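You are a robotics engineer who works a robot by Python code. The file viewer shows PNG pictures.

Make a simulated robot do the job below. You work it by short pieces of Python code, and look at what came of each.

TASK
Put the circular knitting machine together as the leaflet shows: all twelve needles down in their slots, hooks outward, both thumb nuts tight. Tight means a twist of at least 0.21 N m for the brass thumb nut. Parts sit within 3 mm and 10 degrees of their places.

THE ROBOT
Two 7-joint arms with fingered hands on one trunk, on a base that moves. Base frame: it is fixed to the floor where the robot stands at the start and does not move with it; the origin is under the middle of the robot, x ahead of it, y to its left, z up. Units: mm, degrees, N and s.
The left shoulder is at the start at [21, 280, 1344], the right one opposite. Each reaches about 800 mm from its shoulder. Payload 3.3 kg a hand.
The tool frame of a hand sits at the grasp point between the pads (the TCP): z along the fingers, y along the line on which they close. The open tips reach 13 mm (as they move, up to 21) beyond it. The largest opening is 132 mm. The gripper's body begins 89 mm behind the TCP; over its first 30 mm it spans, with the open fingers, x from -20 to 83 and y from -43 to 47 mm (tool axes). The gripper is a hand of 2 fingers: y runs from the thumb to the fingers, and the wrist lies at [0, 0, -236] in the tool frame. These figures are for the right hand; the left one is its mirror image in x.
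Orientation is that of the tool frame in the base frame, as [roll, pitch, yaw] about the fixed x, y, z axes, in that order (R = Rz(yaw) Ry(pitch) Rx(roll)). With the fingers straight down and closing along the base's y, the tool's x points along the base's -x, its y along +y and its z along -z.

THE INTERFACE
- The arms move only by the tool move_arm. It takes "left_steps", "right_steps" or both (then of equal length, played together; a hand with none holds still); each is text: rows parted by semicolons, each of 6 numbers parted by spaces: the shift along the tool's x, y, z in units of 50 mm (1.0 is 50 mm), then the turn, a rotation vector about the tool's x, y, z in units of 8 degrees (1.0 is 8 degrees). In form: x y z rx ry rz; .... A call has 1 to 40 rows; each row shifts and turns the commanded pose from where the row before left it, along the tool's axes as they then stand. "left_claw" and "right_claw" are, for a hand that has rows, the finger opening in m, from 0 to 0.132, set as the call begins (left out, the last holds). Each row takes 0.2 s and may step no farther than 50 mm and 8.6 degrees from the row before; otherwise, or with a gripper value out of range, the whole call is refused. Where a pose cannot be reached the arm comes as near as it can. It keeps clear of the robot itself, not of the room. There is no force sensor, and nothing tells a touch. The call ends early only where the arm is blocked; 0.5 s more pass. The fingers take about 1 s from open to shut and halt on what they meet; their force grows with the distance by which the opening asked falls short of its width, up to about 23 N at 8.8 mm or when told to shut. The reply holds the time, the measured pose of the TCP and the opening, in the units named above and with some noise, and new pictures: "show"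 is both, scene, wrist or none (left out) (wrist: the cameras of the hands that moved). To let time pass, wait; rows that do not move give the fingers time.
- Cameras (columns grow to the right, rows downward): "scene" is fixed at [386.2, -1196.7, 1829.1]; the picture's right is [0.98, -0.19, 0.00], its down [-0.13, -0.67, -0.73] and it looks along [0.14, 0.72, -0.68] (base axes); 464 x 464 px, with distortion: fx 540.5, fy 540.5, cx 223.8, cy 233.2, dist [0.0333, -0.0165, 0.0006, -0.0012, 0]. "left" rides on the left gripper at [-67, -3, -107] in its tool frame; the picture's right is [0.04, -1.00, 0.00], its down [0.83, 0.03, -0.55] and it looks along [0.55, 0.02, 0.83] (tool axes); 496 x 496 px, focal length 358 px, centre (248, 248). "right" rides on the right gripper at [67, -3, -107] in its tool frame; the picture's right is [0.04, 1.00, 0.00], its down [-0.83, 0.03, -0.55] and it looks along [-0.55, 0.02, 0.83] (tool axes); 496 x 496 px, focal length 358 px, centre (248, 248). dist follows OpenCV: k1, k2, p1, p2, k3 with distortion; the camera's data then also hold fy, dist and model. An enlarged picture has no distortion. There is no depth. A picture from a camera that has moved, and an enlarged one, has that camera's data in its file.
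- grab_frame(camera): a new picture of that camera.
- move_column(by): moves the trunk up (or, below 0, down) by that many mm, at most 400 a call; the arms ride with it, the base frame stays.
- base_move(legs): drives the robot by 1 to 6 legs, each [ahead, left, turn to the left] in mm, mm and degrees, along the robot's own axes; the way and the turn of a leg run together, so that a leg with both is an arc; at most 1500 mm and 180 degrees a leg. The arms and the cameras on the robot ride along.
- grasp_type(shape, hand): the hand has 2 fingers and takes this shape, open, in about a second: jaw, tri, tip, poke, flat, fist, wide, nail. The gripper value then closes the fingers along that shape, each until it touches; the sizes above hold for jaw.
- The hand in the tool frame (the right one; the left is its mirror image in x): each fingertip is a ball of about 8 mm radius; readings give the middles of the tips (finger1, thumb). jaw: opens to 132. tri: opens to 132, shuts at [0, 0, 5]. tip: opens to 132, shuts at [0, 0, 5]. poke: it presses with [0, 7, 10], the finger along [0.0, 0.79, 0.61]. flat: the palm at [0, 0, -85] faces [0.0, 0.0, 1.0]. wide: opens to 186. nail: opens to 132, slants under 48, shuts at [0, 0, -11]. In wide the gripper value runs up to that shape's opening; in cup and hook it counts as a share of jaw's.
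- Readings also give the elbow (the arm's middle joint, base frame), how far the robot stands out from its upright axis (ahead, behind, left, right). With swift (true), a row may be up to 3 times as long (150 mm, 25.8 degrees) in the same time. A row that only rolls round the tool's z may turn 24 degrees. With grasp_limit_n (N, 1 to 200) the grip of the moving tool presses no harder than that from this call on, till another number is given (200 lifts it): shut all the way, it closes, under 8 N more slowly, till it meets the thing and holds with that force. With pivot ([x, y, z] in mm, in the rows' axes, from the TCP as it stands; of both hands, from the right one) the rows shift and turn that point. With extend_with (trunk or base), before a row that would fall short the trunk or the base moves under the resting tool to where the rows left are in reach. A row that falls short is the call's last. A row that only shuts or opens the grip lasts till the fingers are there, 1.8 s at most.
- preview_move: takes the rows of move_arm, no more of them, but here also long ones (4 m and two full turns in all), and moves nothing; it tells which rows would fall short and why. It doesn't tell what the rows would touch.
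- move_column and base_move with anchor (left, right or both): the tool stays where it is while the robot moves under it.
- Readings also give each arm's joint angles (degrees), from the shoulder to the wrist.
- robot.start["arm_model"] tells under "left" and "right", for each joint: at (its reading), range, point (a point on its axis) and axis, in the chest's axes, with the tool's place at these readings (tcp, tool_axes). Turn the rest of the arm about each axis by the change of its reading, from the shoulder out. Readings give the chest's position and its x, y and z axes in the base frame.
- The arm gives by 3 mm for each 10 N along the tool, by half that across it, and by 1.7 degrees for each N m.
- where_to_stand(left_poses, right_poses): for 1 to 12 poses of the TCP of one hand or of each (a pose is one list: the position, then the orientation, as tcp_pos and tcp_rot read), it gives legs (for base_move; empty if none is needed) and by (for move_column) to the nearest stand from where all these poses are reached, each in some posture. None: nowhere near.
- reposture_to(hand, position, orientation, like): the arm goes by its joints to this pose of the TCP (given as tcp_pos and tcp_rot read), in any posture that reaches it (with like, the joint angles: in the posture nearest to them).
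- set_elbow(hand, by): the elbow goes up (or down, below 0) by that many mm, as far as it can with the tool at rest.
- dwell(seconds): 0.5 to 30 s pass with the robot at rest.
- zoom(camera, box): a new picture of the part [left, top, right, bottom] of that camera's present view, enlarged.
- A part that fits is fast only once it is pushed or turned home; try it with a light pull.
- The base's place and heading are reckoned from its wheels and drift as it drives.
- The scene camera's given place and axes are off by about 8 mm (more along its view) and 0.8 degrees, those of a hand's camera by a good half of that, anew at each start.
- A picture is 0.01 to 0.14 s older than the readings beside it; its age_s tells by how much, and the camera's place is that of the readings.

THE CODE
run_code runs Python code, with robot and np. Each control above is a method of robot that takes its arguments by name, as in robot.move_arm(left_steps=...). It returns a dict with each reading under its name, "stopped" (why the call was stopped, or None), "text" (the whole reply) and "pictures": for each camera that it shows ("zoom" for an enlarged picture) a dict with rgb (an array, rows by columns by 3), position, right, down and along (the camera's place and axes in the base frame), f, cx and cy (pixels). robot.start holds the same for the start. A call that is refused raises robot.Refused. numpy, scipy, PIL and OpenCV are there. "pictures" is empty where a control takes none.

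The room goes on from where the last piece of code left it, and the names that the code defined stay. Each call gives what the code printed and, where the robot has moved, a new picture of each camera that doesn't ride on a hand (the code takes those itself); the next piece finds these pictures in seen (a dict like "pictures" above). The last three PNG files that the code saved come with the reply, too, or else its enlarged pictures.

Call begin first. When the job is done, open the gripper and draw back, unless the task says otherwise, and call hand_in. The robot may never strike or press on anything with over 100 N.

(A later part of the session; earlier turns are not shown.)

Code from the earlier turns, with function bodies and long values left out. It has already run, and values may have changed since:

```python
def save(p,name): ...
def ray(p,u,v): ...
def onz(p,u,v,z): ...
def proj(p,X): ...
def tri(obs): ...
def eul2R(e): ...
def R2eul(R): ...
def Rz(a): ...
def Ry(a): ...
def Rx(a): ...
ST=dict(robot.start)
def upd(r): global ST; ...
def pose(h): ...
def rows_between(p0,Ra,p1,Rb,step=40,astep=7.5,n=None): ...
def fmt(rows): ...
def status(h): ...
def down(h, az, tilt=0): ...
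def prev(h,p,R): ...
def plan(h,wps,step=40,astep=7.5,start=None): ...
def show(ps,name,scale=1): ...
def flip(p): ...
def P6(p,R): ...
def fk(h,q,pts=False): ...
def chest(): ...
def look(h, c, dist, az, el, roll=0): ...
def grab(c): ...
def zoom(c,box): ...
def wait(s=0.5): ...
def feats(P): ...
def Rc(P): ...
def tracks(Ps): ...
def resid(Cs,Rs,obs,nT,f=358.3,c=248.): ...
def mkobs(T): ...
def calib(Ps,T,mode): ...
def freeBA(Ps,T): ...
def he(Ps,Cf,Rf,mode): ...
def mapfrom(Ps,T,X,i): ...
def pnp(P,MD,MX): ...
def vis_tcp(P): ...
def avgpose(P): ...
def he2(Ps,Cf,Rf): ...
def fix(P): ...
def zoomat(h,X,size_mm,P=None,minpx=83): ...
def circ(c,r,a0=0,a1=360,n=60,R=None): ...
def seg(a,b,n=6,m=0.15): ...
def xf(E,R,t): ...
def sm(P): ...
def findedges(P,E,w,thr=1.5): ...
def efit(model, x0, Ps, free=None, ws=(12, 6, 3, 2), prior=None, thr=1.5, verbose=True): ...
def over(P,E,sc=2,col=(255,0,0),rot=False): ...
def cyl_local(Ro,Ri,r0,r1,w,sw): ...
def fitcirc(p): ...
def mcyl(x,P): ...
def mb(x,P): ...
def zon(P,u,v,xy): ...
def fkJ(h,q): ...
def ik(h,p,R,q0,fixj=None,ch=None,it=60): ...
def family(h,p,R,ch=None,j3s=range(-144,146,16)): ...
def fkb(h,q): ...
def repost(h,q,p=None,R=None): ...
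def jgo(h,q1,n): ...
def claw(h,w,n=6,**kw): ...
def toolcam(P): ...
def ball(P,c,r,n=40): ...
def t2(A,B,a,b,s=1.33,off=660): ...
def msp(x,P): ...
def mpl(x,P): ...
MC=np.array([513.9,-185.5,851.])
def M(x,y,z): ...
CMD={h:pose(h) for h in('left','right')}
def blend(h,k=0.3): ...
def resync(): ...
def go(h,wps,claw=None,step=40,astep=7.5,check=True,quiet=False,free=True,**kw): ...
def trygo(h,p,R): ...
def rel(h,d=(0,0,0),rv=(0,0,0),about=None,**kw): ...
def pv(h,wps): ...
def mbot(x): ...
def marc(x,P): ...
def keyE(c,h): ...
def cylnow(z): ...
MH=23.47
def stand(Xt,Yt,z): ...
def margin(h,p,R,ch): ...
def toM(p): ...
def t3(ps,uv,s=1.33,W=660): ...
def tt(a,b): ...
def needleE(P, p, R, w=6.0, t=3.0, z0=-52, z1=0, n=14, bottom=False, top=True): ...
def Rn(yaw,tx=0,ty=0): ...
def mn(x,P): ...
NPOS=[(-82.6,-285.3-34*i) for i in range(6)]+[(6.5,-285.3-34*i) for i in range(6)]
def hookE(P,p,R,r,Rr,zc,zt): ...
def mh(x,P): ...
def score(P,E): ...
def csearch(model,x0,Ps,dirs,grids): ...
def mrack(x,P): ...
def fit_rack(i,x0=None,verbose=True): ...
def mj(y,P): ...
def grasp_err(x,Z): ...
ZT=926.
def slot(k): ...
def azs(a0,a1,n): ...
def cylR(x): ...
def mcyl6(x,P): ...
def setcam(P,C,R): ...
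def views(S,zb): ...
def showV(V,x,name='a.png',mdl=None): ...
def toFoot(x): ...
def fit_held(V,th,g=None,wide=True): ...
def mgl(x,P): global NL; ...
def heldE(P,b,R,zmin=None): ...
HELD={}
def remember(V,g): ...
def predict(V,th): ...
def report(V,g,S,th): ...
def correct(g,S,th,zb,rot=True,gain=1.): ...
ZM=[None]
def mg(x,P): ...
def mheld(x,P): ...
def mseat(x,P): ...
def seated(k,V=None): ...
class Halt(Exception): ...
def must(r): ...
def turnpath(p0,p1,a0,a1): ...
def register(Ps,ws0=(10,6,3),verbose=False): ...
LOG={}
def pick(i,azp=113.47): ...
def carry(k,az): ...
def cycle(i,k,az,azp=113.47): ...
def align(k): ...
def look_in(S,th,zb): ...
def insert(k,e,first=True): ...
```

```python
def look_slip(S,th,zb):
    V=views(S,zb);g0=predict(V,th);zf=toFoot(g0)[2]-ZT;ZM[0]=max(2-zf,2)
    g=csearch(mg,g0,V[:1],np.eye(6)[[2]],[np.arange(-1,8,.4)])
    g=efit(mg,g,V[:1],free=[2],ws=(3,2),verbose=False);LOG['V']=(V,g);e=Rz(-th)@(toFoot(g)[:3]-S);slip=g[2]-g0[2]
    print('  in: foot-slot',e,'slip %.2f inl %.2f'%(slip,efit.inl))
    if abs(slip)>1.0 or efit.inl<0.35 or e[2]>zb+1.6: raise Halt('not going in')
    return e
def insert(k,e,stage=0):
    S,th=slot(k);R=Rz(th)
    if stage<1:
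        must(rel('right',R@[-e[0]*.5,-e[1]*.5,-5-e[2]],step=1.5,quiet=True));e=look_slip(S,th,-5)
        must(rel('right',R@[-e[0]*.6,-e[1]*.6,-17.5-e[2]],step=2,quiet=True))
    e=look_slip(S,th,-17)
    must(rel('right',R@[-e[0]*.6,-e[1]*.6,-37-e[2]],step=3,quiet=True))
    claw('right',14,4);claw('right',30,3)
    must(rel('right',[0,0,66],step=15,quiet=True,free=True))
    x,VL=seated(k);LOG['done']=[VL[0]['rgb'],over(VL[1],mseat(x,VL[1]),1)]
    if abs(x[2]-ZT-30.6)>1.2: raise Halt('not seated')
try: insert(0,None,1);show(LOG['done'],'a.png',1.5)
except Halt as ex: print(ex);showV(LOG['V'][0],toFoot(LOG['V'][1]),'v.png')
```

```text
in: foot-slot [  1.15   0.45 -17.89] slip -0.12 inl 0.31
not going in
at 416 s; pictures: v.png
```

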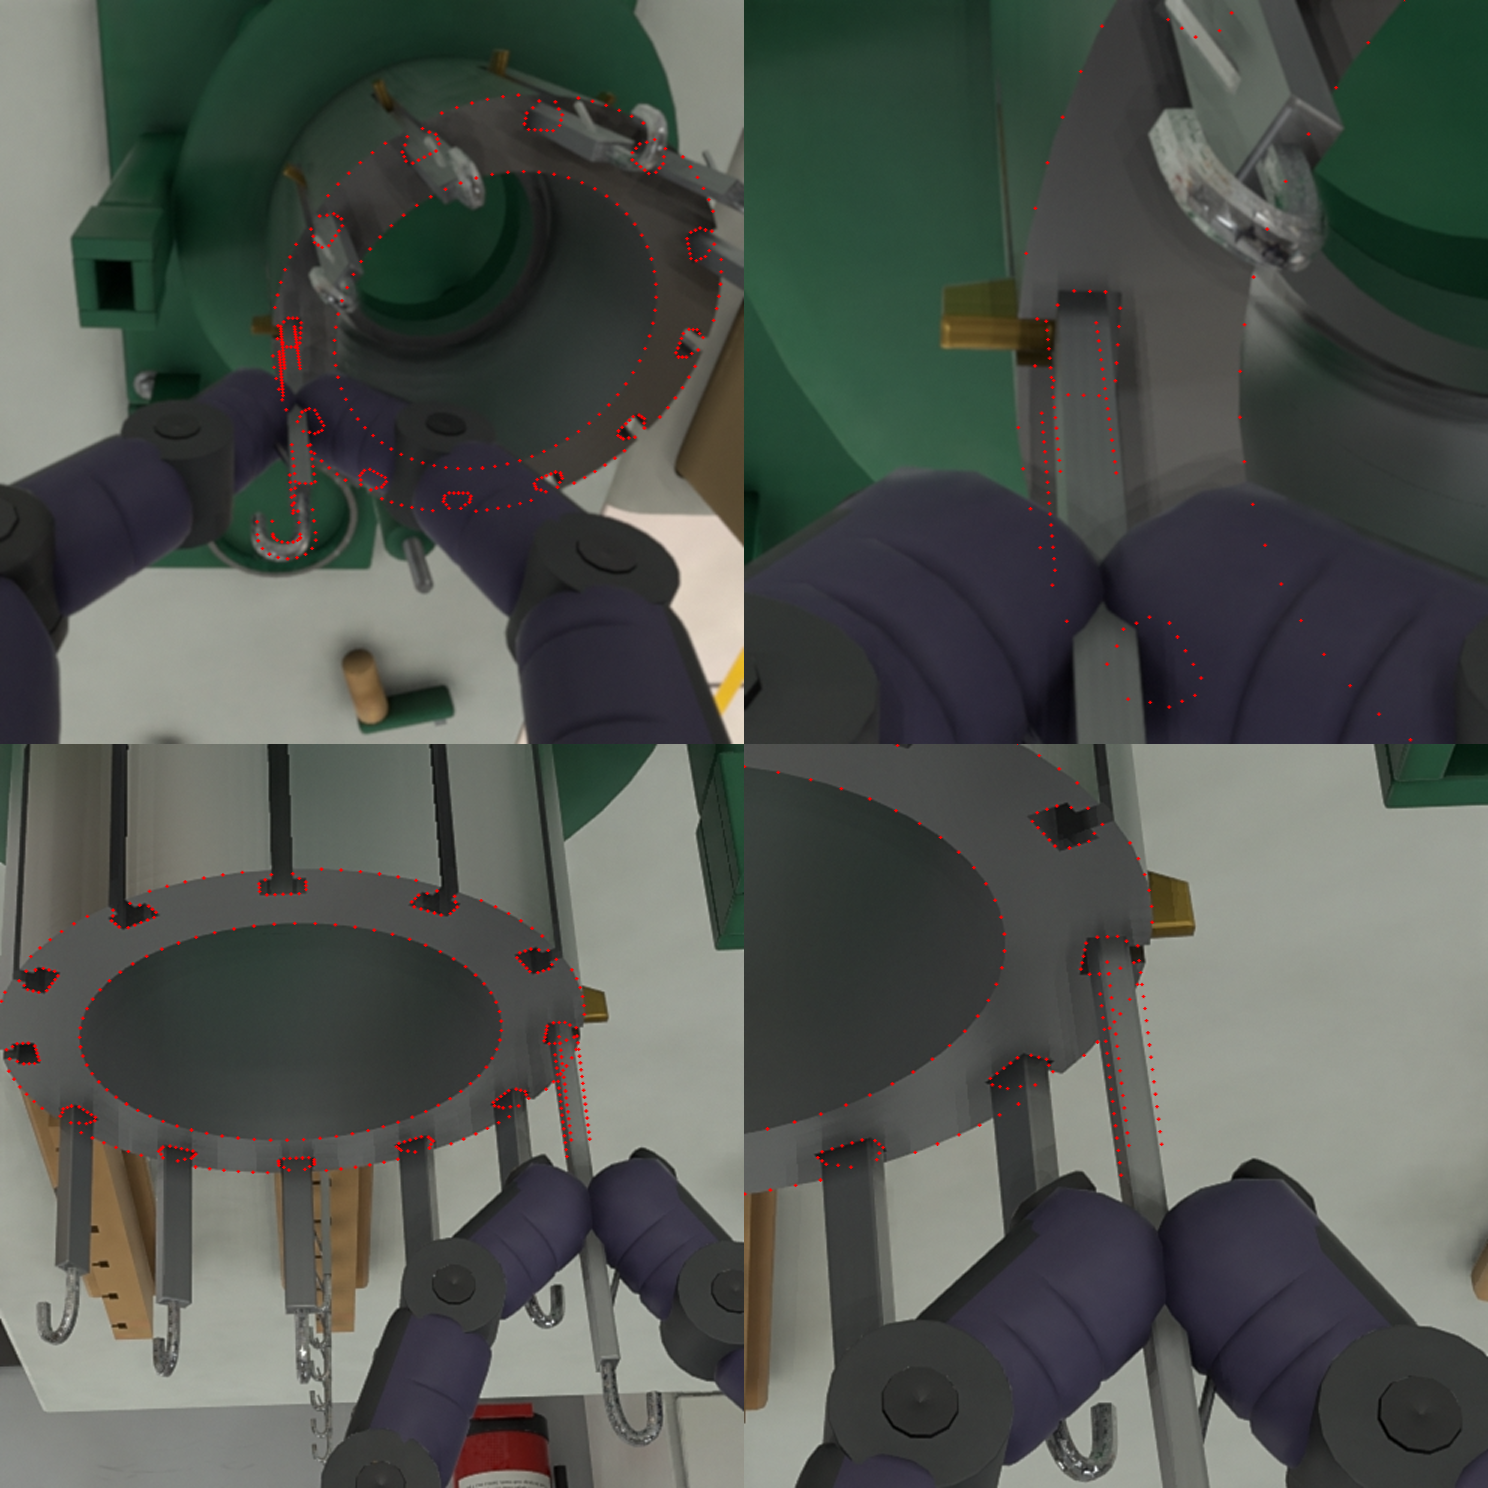

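```python
def look_slip(S,th,zb):
    V=views(S,zb);g0=predict(V,th);zf=toFoot(g0)[2]-ZT;ZM[0]=max(2-zf,2)
    g=csearch(mg,g0,V[:1],np.eye(6)[[2,5]],[np.arange(-1,8,.4),np.arange(-2,2.1,.5)])
    g=efit(mg,g,V[:1],free=[2,5],ws=(3,2),verbose=False);LOG['V']=(V,g);e=Rz(-th)@(toFoot(g0)[:3]-S);slip=g[2]-g0[2]
    print('  in: foot-slot',e,'slip %.2f lean %.1f inl %.2f'%(slip,g[5]-g0[5],efit.inl))
    if abs(slip)>1.0 or efit.inl<0.3 or e[2]>zb+1.6: raise Halt('not going in')
    return e
try: insert(0,None,1);show(LOG['done'],'a.png',1.5)
except Halt as ex: print(ex);showV(LOG['V'][0],toFoot(LOG['V'][1]),'v.png')
```

```text
in: foot-slot [  1.13   0.47 -17.81] slip 0.15 lean 1.4 inl 0.55
slot 0 shank top over cylinder [ 0.08  0.66 31.07] inl 0.52
at 421 s; pictures: scene, a.png
```

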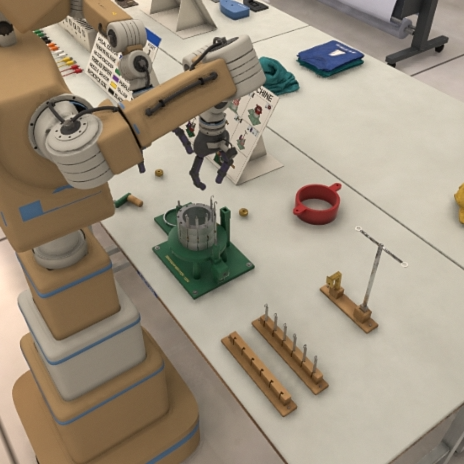

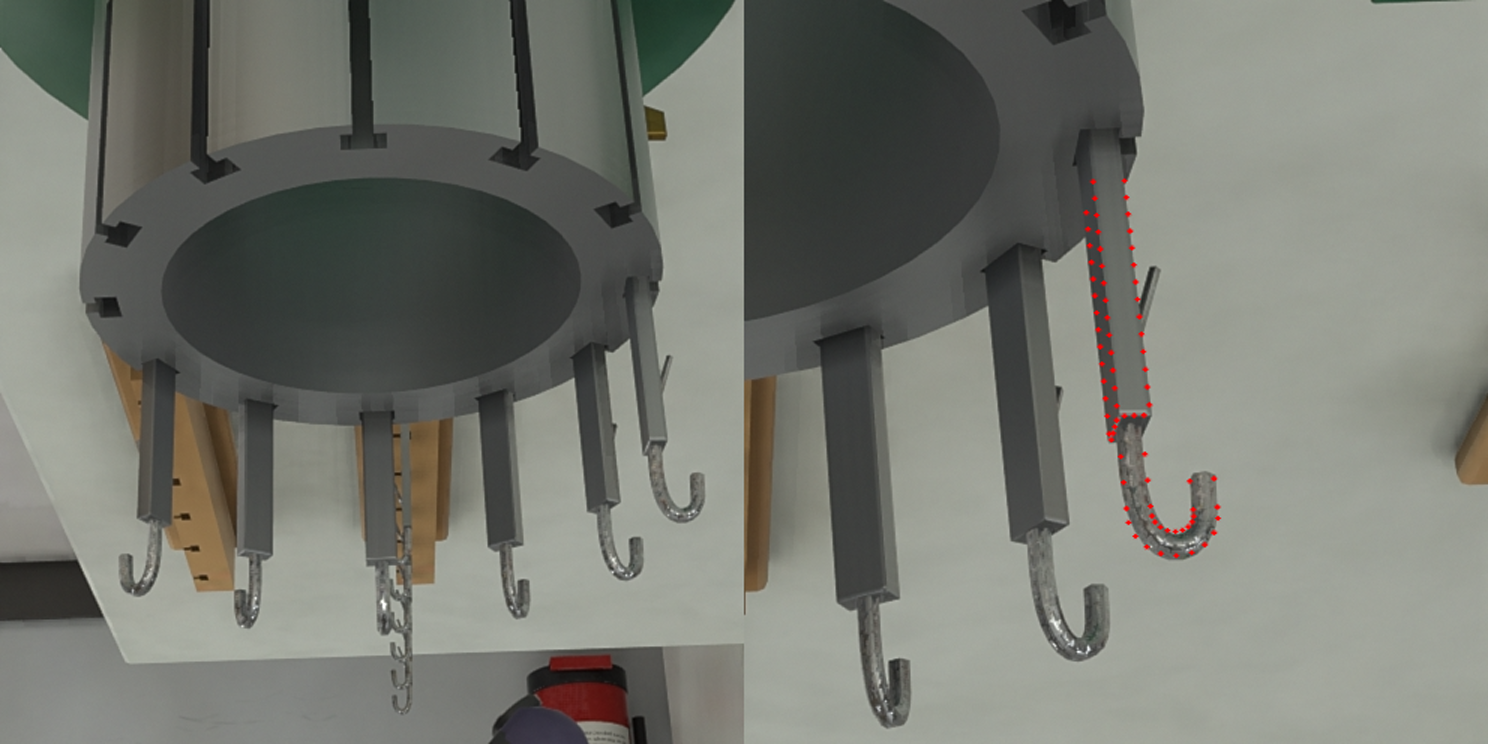

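```python
ok=cycle(6,6,MH+180-90) and cycle(7,5,MH+150-90)
```

```text
rack 6 [   7.75 -285.38  848.  ] 1.0387113150655822 inl 0.66
  grasp err [-0.43  1.28  1.37] inl 0.70
  grasp err [-0.32  0.45  0.57] inl 0.65
  foot-slot [-1.46 -0.49  9.46] tilt [ 0.15 -0.85] in tool [ 0.3  -2.02  4.55] inl 0.74
  foot-slot [0.65 0.21 3.23] tilt [-0.56  0.06] in tool [ 0.45 -2.04  4.38] inl 0.71
  foot-slot [0.14 0.02 3.  ] tilt [0.29 0.13] in tool [ 0.39 -2.03  4.5 ] inl 0.71
  in: foot-slot [-0.32  0.04 -5.22] slip 0.08 lean -0.1 inl 0.66
  in: foot-slot [ -0.26  -0.27 -18.08] slip 0.22 lean 0.2 inl 0.66
slot 6 shank top over cylinder [-0.04 -0.49 31.07] inl 0.68
OK 6 6 452.3 [105.7, 7.6, -109.1, 122.5, -68.4, 3.1, 22.8]
 rack 7 [   7.91 -319.04  848.  ] 1.0269035059336986 inl 0.78
  grasp err [ 1.38 -0.02 -0.13] inl 0.68
  grasp err [-0.53  0.34  1.29] inl 0.65
  foot-slot [-2.09 -1.58  9.43] tilt [0.29 2.71] in tool [-0.04 -0.79  4.59] inl 0.66
  foot-slot [0.15 0.79 3.49] tilt [-0.12  0.28] in tool [-0.07 -0.78  4.6 ] inl 0.66
  foot-slot [-0.41  0.61  2.02] tilt [-0.22  0.1 ] in tool [-0.08 -0.78  4.71] inl 0.66
  foot-slot [-0.41  0.61  2.01] tilt [-0.14  0.2 ] in tool [-0.06 -0.78  4.61] inl 0.65
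  foot-slot [-0.41  0.61  2.07] tilt [-0.17  0.12] in tool [-0.06 -0.78  4.68] inl 0.65
  foot-slot [ 0.74 -0.57  1.77] tilt [-0.29  0.13] in tool [-0.02 -0.79  4.63] inl 0.66
  foot-slot [-0.07 -0.62  2.54] tilt [-0.12  0.15] in tool [-0.09 -0.78  4.68] inl 0.65
  foot-slot [0.21 0.23 2.3 ] tilt [-0.22  0.22] in tool [ 0.   -0.79  4.56] inl 0.68
  in: foot-slot [-0.22  0.93 -5.07] slip -0.19 lean 0.5 inl 0.65
  in: foot-slot [  0.04   0.02 -17.98] slip 0.00 lean 0.9 inl 0.55
slot 5 shank top over cylinder [-0.43  3.19 29.92] inl 0.68
OK 7 5 486.4 [101.3, 6.5, -108.3, 114.4, -67.7, 4.5, 46.3]
at 486 s; pictures: scene, p6.png, p5.png
```

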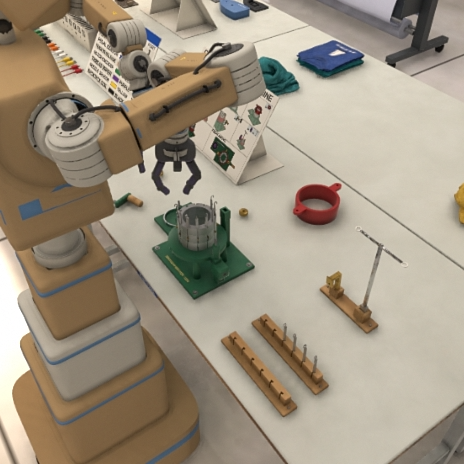

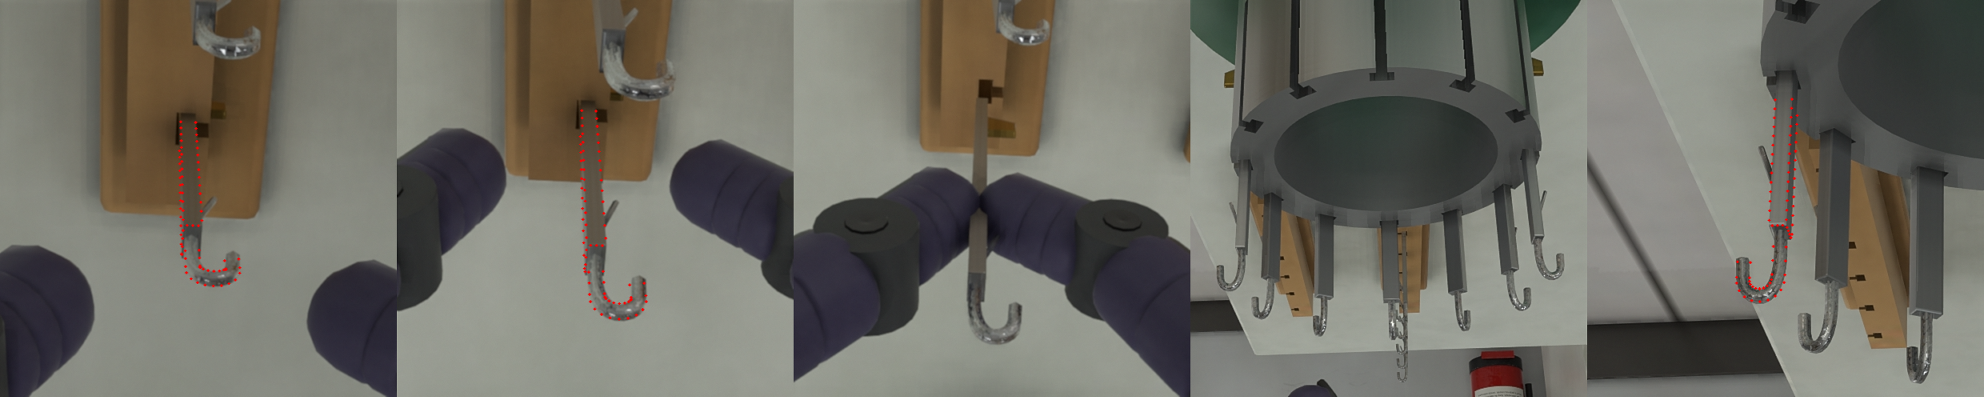

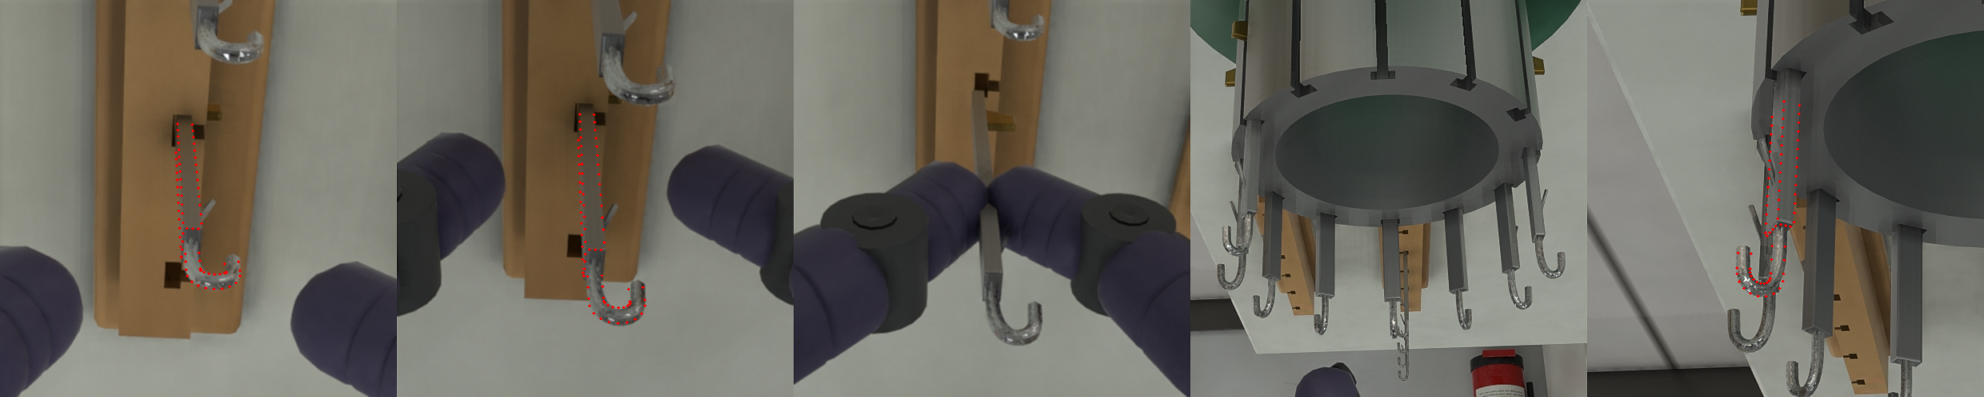

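```python
for i in range(6,12): NPOS[i]=(7.5,NPOS[i][1])
ok=cycle(8,4,MH+120-90) and cycle(9,3,MH+90-90)
```

```text
rack 8 [   7.64 -353.91  848.  ] 1.0101711303122396 inl 0.78
  grasp err [-0.45 -0.52  1.64] inl 0.68
  grasp err [-0.06  0.28  0.03] inl 0.70
  foot-slot [-0.78 -1.81  9.11] tilt [0.23 3.04] in tool [-0.09 -0.24  3.6 ] inl 0.61
  foot-slot [-1.38  0.64  4.13] tilt [-0.18  0.53] in tool [ 0.11 -0.21  3.24] inl 0.61
  foot-slot [-1.04  0.48  2.55] tilt [0.04 0.1 ] in tool [ 0.06 -0.2   3.26] inl 0.62
  foot-slot [-0.38  0.48  1.63] tilt [0.35 0.13] in tool [-0.05 -0.19  3.64] inl 0.62
  foot-slot [-0.04  0.51  2.33] tilt [0.4  0.12] in tool [-0.04 -0.2   3.66] inl 0.63
  foot-slot [-0.05  0.5   2.34] tilt [0.39 0.11] in tool [-0.03 -0.21  3.65] inl 0.65
  foot-slot [-0.05  0.47  2.33] tilt [0.34 0.11] in tool [-0.04 -0.21  3.63] inl 0.66
  foot-slot [ 0.75 -0.41  2.03] tilt [0.33 0.15] in tool [-0.06 -0.2   3.58] inl 0.65
  foot-slot [-0.02 -0.1   2.56] tilt [0.41 0.19] in tool [-0.05 -0.21  3.61] inl 0.64
  in: foot-slot [-0.69 -0.75 -5.15] slip 0.22 lean -0.4 inl 0.74
  in: foot-slot [ -0.29   0.48 -18.1 ] slip -0.12 lean 0.1 inl 0.62
slot 4 shank top over cylinder [ 0.89 -0.46 31.82] inl 0.77
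HALT not seated
at 523 s; pictures: scene, p4.png, v.png
```

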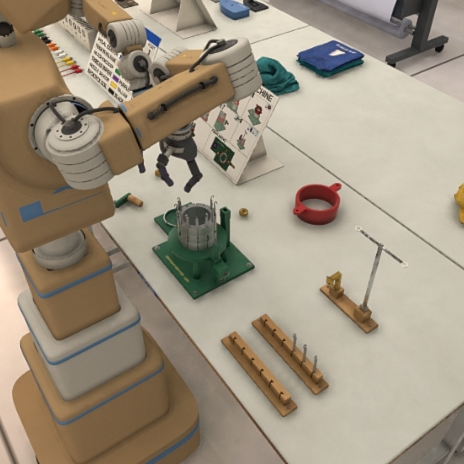

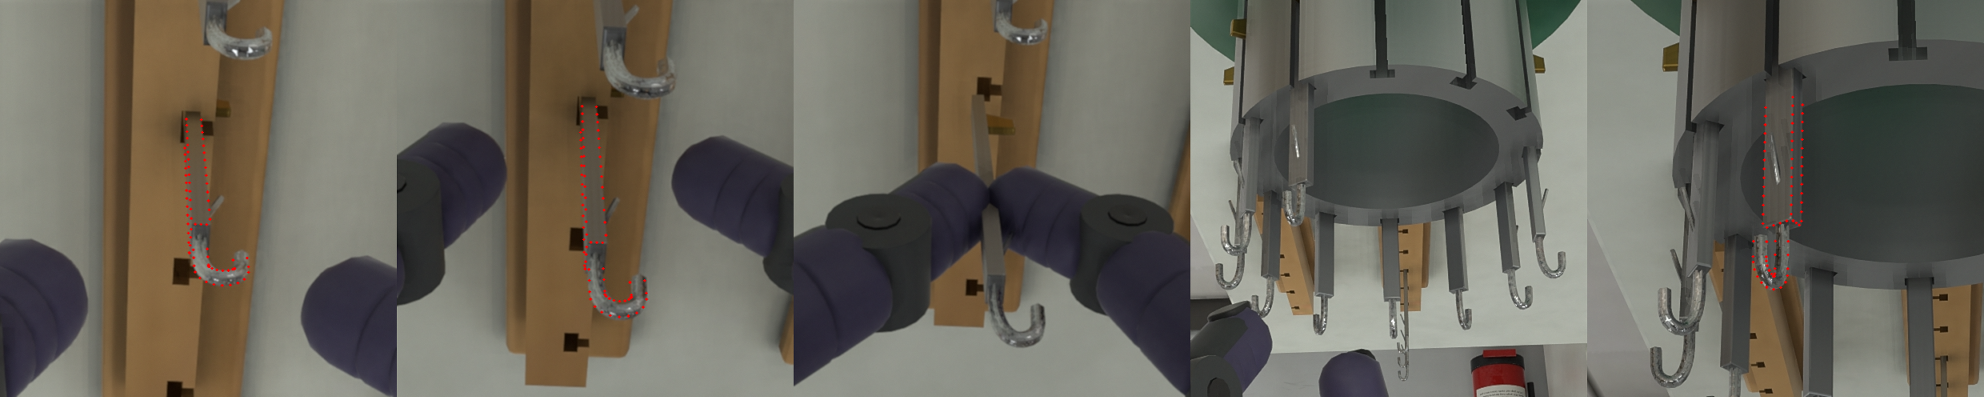

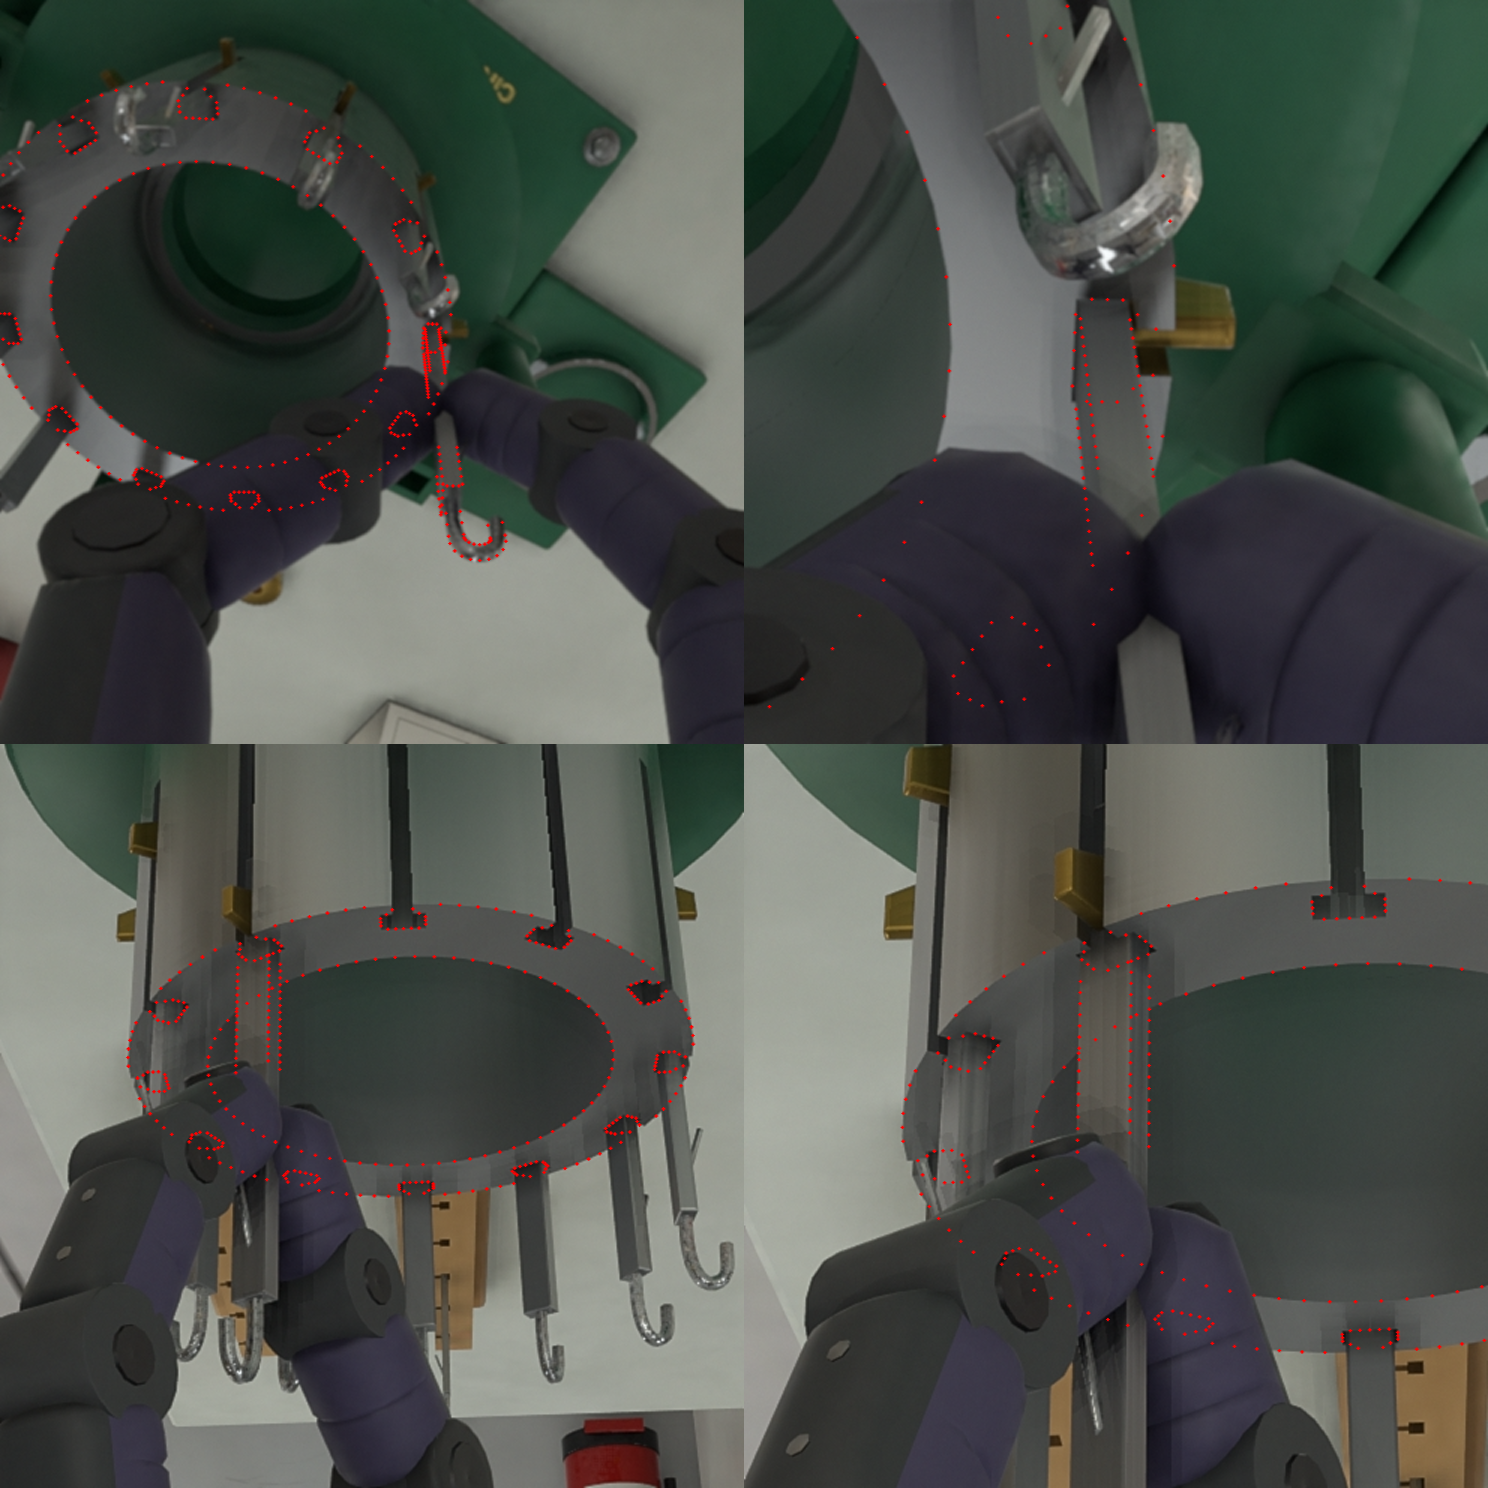

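```python
PL=grab('left');c=zoomat('left',np.r_[MC[:2],ZT+15],125,PL);d=zoomat('left',M(-20,30,895),85,PL);V,_=register([c,d])
def buttE(k,z0=ZT-47.4):
    S,th=slot(k);return xf(np.vstack([seg([7.9,s*1.1,10.5],[7.9,s*1.1,16.2],3,0) for s in(-1,1)]),Rz(th),[S[0],S[1],z0])
show(over(V[1],np.vstack([buttE(k) for k in (4,5,6)]),2,rot=True),'a.png')
```

```text
at 523 s; pictures: a.png
```

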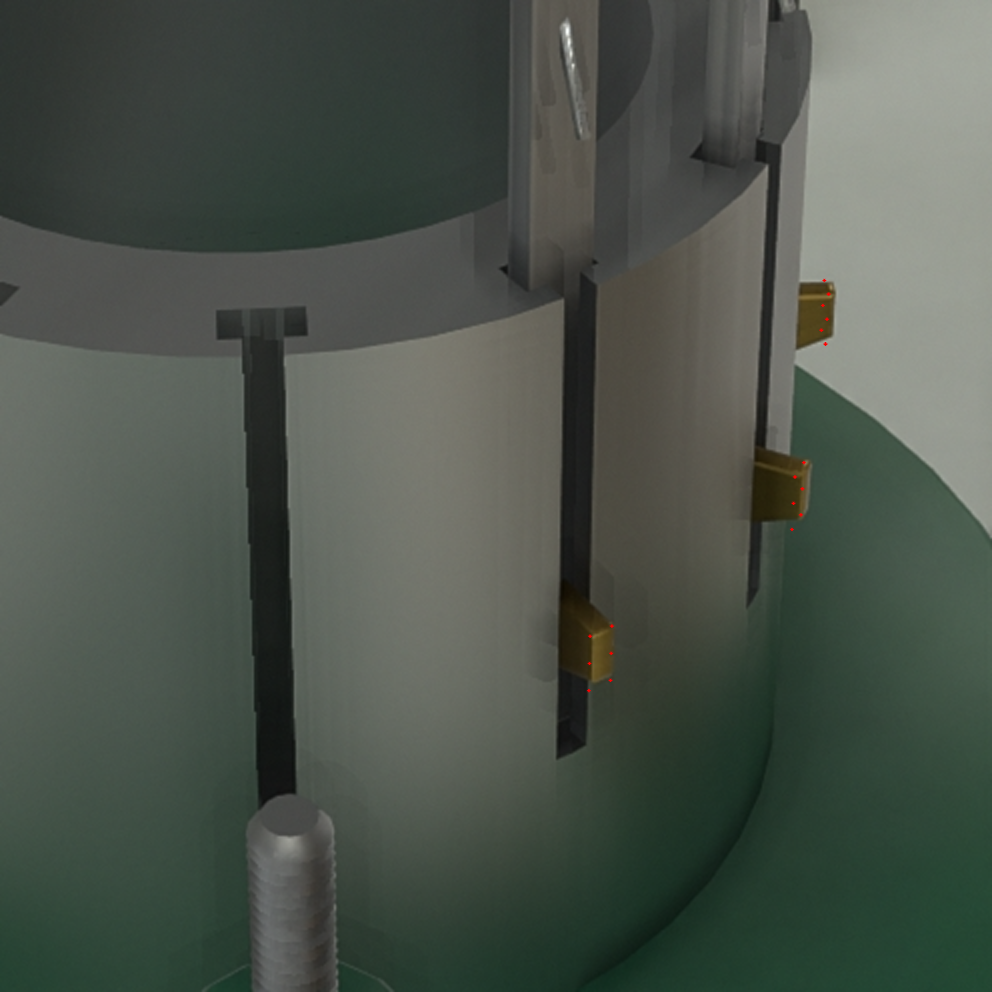

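```python
def seated(k,V=None):
    S,th=slot(k)
    if V is None:
        PL=grab('left');c=zoomat('left',np.r_[MC[:2],ZT+15],125,PL);d=zoomat('left',S+[0,0,25],70,PL);V,_=register([c,d])
    x0=np.r_[S+[0,0,31],th,0,0];B=np.zeros((6,6));B[:3,:3]=Rz(th).T;B[3:,3:]=np.eye(3)
    x=csearch(mseat,x0,V[1:],B[[0,1,2]],[[-.4,0,.4],[-.6,-.3,0,.3,.6],np.arange(-3,12,.3)])
    x=efit(mseat,x,V[1:],free=[2,4,5],ws=(3,2),prior=[.3,.3,5,1,.3,.3],verbose=False);print('slot',k,'shank top over cylinder',Rz(-th)@(x[:3]-S),'inl %.2f'%efit.inl);return x,V
ok=cycle(9,3,MH+90-90) and cycle(10,2,MH+60-90)
```

```text
rack 9 [   7.77 -387.08  848.  ] 1.0411581196341906 inl 0.82
  grasp err [ 2.15  1.74 -0.04] inl 0.74
  grasp err [0.35 0.09 0.37] inl 0.71
  foot-slot [-0.56  0.29  9.12] tilt [0.26 2.14] in tool [0.04 0.38 4.76] inl 0.63
  foot-slot [-0.23 -0.65  3.67] tilt [-0.15 -0.11] in tool [0.09 0.37 4.82] inl 0.61
  foot-slot [-0.6   0.05  2.4 ] tilt [-0.2  -0.16] in tool [0.09 0.36 4.79] inl 0.60
  foot-slot [0.16 0.19 3.34] tilt [-0.31 -0.13] in tool [0.19 0.36 4.26] inl 0.66
  in: foot-slot [ 0.56 -0.54 -6.28] slip -0.13 lean 0.1 inl 0.68
  in: foot-slot [  0.28   0.48 -17.66] slip -0.36 lean -0.1 inl 0.64
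slot 3 shank top over cylinder [-0.    0.3  29.92] inl 0.59
OK 9 3 555.5 [103.5, 2.5, -110.0, 104.8, -66.0, 7.0, 101.4]
 rack 10 [   7.52 -421.66  848.  ] 0.9751578613582577 inl 0.77
  grasp err [ 0.62 -0.03  0.42] inl 0.71
  foot-slot [-1.55  1.16  9.52] tilt [0.03 2.5 ] in tool [ 1.   -0.19  3.71] inl 0.67
  foot-slot [-0.61  0.29  4.28] tilt [0.32 0.09] in tool [ 1.   -0.19  3.73] inl 0.66
  foot-slot [0.61 0.52 2.95] tilt [0.32 0.1 ] in tool [ 0.9  -0.17  3.8 ] inl 0.68
  foot-slot [0.09 0.12 2.41] tilt [0.31 0.16] in tool [ 1.01 -0.17  3.66] inl 0.69
  in: foot-slot [-0.24 -0.5  -5.1 ] slip 0.16 lean -0.2 inl 0.78
  in: foot-slot [ -0.42   0.05 -17.38] slip 0.06 lean -0.1 inl 0.79
slot 2 shank top over cylinder [ 0.4 -0.3 31. ] inl 0.84
OK 10 2 587.9 [103.3, 3.4, -111.7, 100.4, -65.0, 7.5, 126.3]
at 588 s; pictures: scene, p3.png, p2.png
```

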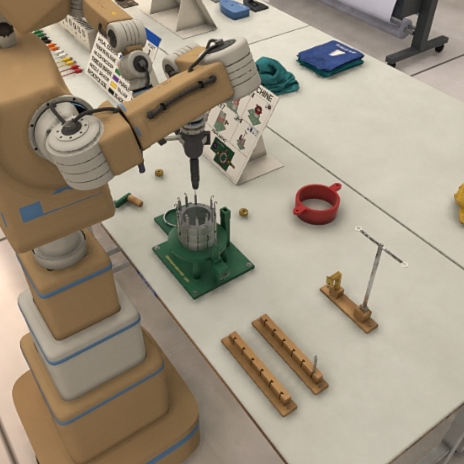

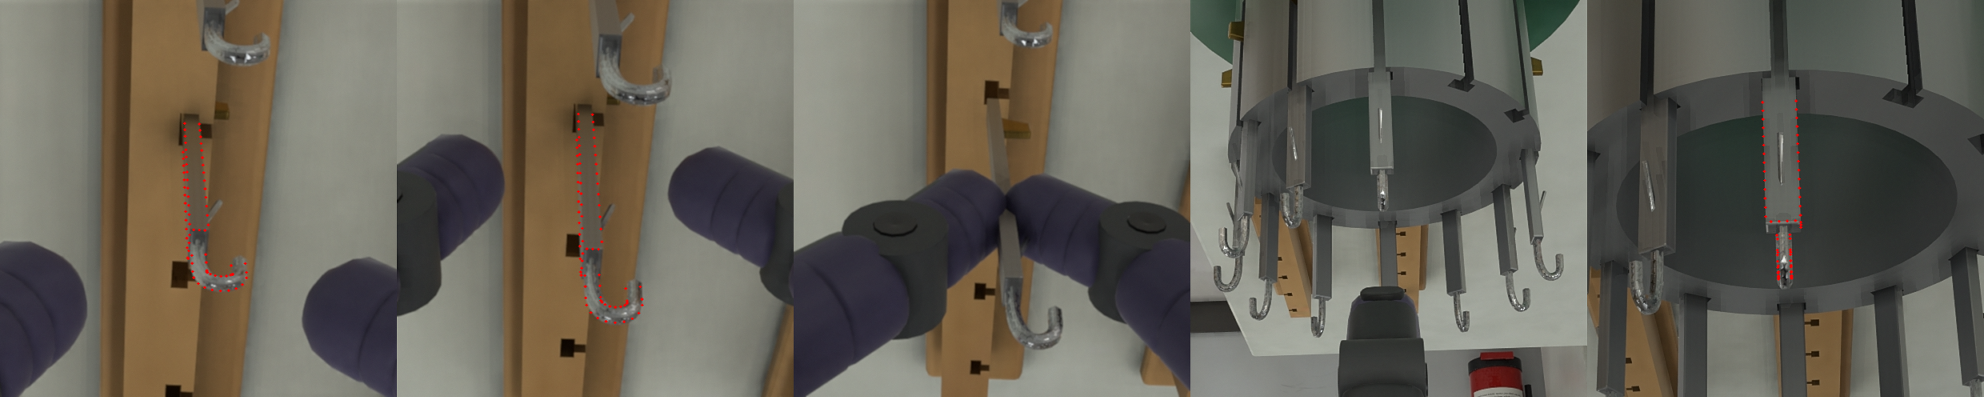

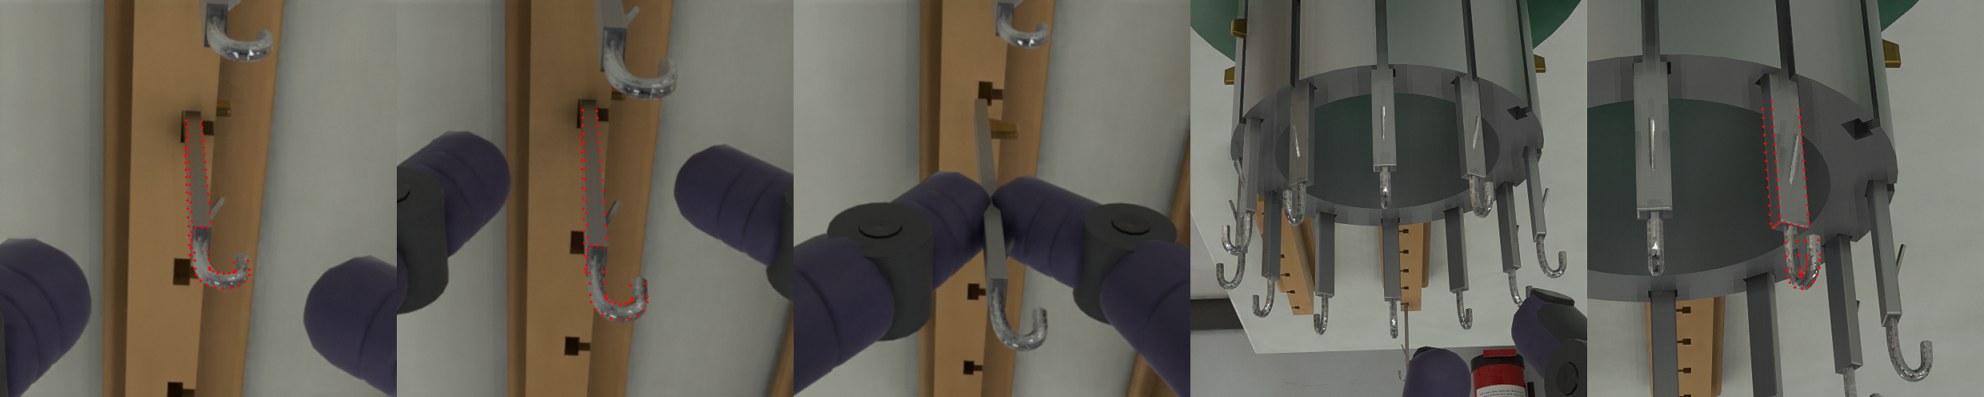

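```python
ok=cycle(11,1,MH+30+90,azp=MH-90)
```

```text
rack 11 [   6.51 -456.66  848.  ] 1.0912841515665754 inl 0.81
  grasp err [-0.41  0.57  1.05] inl 0.66
  foot-slot [0.82 0.76 9.29] tilt [-0.18 -1.58] in tool [ 0.55 -0.02  4.5 ] inl 0.66
  foot-slot [0.5  0.02 3.99] tilt [-0.17 -0.43] in tool [0.59 0.02 4.43] inl 0.61
  foot-slot [-0.45 -0.11  2.48] tilt [0.08 0.24] in tool [0.56 0.04 4.43] inl 0.60
  foot-slot [-0.45 -0.14  2.49] tilt [0.05 0.29] in tool [0.58 0.04 4.39] inl 0.62
  foot-slot [-0.29  0.28  2.24] tilt [0.07 0.23] in tool [0.59 0.02 4.44] inl 0.60
  in: foot-slot [ 0.81 -0.37 -4.56] slip 0.15 lean 0.4 inl 0.40
  in: foot-slot [ -0.19   0.61 -17.93] slip 0.32 lean -2.1 inl 0.45
slot 1 shank top over cylinder [ 0.    0.   30.73] inl 0.78
OK 11 1 624.2 [106.2, 0.9, -118.0, 93.2, -62.3, 16.3, -28.5]
at 624 s; pictures: scene, p1.png
```

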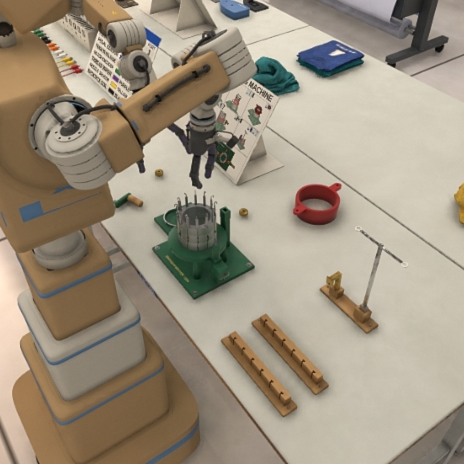

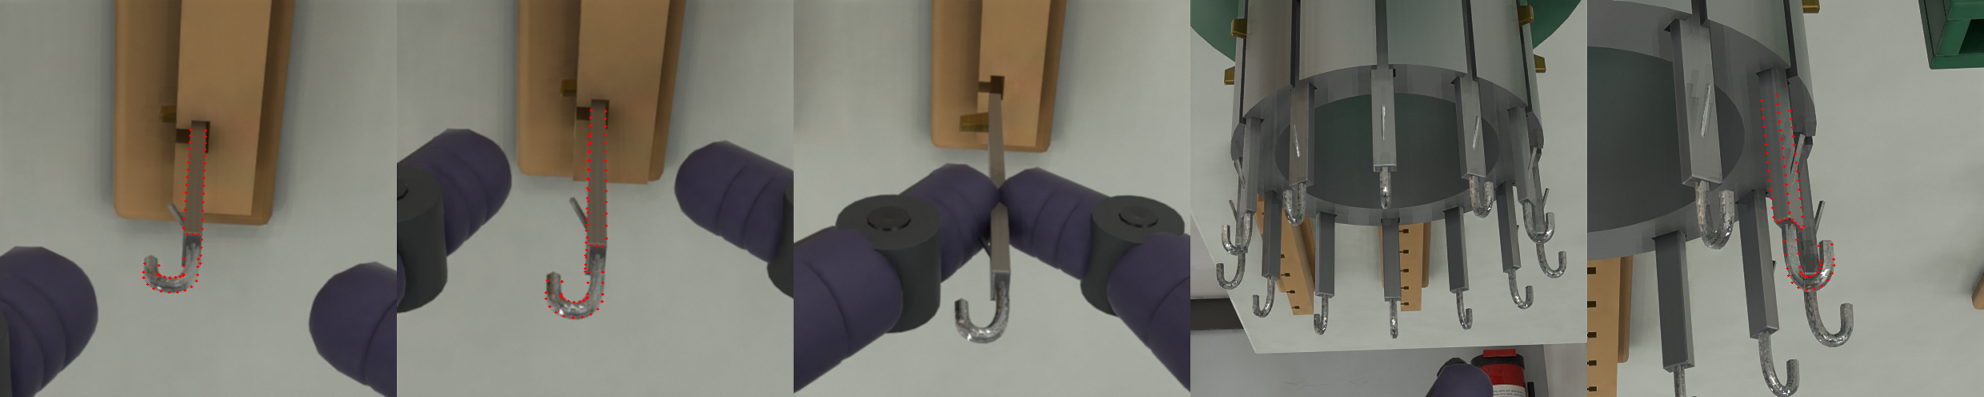

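```python
p=CMD['right'][0]
r=go('right',[([*p[:2],1040],None),(M(90,-120,1030),down('right',60))])
rc=M(402,-42,790);RV=[]
for v in [(330,45,40,0),(330,5,40,0)]:
    p,R=look('right',rc,*v);print(toM(p))
    r=go('right',[(p,R)])
    if r is None: continue
    wait();P=grab('right');RV.append((fix(P),zoomat('right',rc,240,P)))
show([v[1] for v in RV],'a.png',2)
```

```text
right t=627.9 pos=[644.0, -260.3, 1031.6] rot=[179.9, 0.0, -120.1] open=30.1 j=[104.1, 25.8, -112.4, 94.3, -72.8, 11.0, 31.0] stop=None err [-1.85  0.33  1.6 ] [ 0.05  0.09 -0.1 ]
[ 256.31 -104.1   918.25]
right t=630.0 pos=[794.4, -178.0, 918.3] rot=[-179.7, 16.5, -135.0] open=30.1 j=[82.3, 5.7, -120.4, 34.0, -47.9, 15.6, 18.5] stop=None err [2.33 1.81 0.05] [-0.2  -0.2  -0.09]
[250.48   4.08 918.25]
NOT MOVED: right hand would fall short: row 5, 6 (row 5: joint 3 at its end (1 is at the shoulder); short by 14.0 mm and 5.0 degrees; another posture of the arm reaches the last pose; with extend_with the robot looks for a place from which the rows are in reach)
at 631 s; pictures: scene, a.png
```

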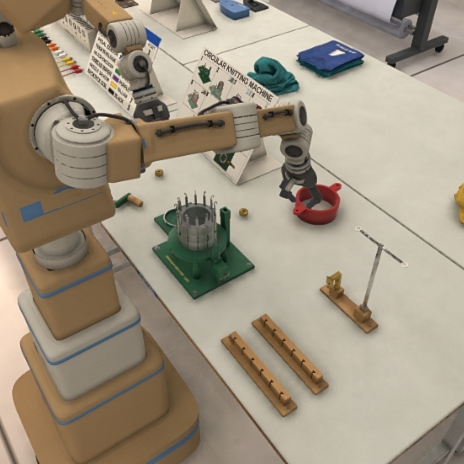

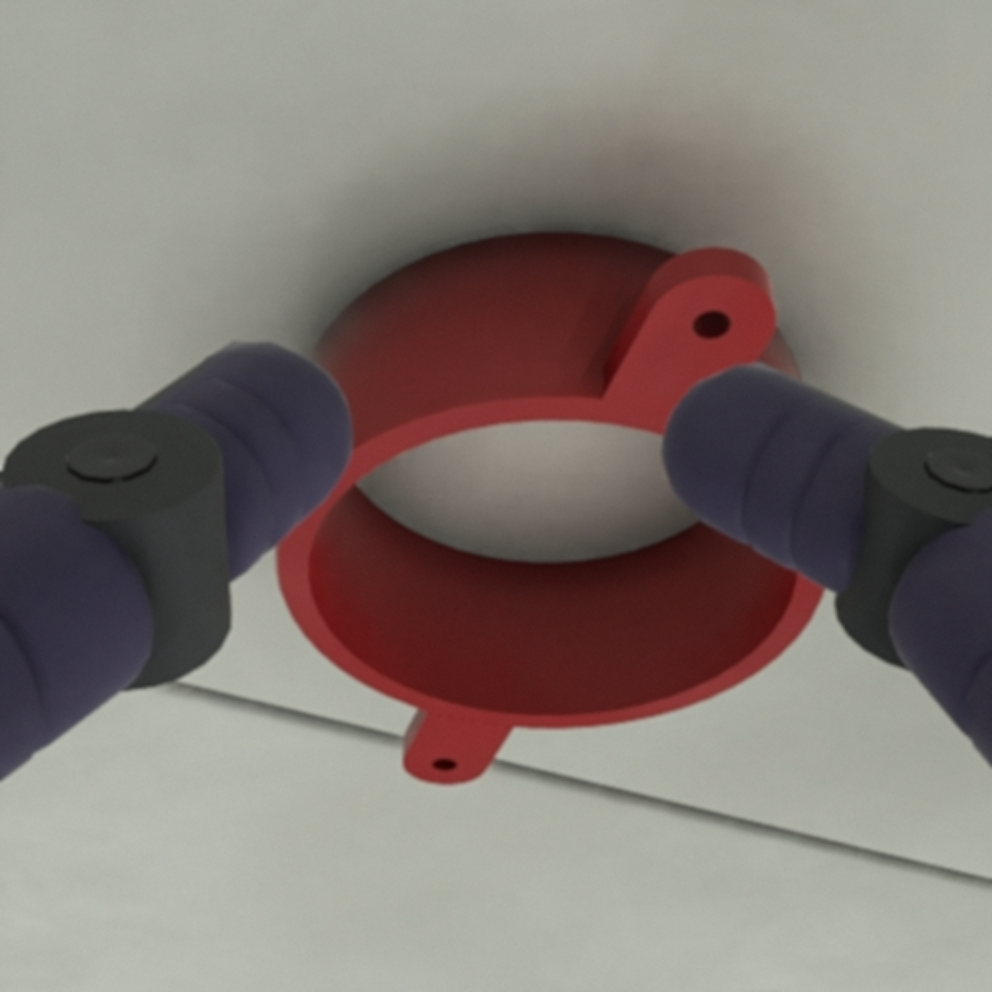

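```python
r=upd(robot.grasp_type(shape='wide',hand='right'));print(ST['right_opening'],ST['right_fingertips'])
wait();P=grab('right');RV=[(fix(P),zoomat('right',rc,240,P))]
p,R=look('right',rc,360,80,38);print(toM(p))
r=go('right',[(CMD['right'][0]+[0,0,50],None),(p+[0,0,20],R)])
if r: wait();P=grab('right');RV.append((fix(P),zoomat('right',rc,240,P)))
show([v[1] for v in RV],'a.png',2)
```

```text
149.8 [[-0.5, 100.0, -11.5], [0.3, -95.6, -8.7]]
[ 303.37 -200.18  931.09]
NOT MOVED: right hand would fall short: row 6, 7 (row 6: joint 3 at its end (1 is at the shoulder); short by 24.0 mm and 7.0 degrees; no clear posture reaches the last pose from here; it does with the base 100.0 mm ahead and 0.0 to the left; it does with the tool turned by [-5.0, -28.0, -10.0] degrees about the base axes; with extend_with the robot looks for a place from which the rows are in reach)
at 632 s; pictures: scene, a.png
```

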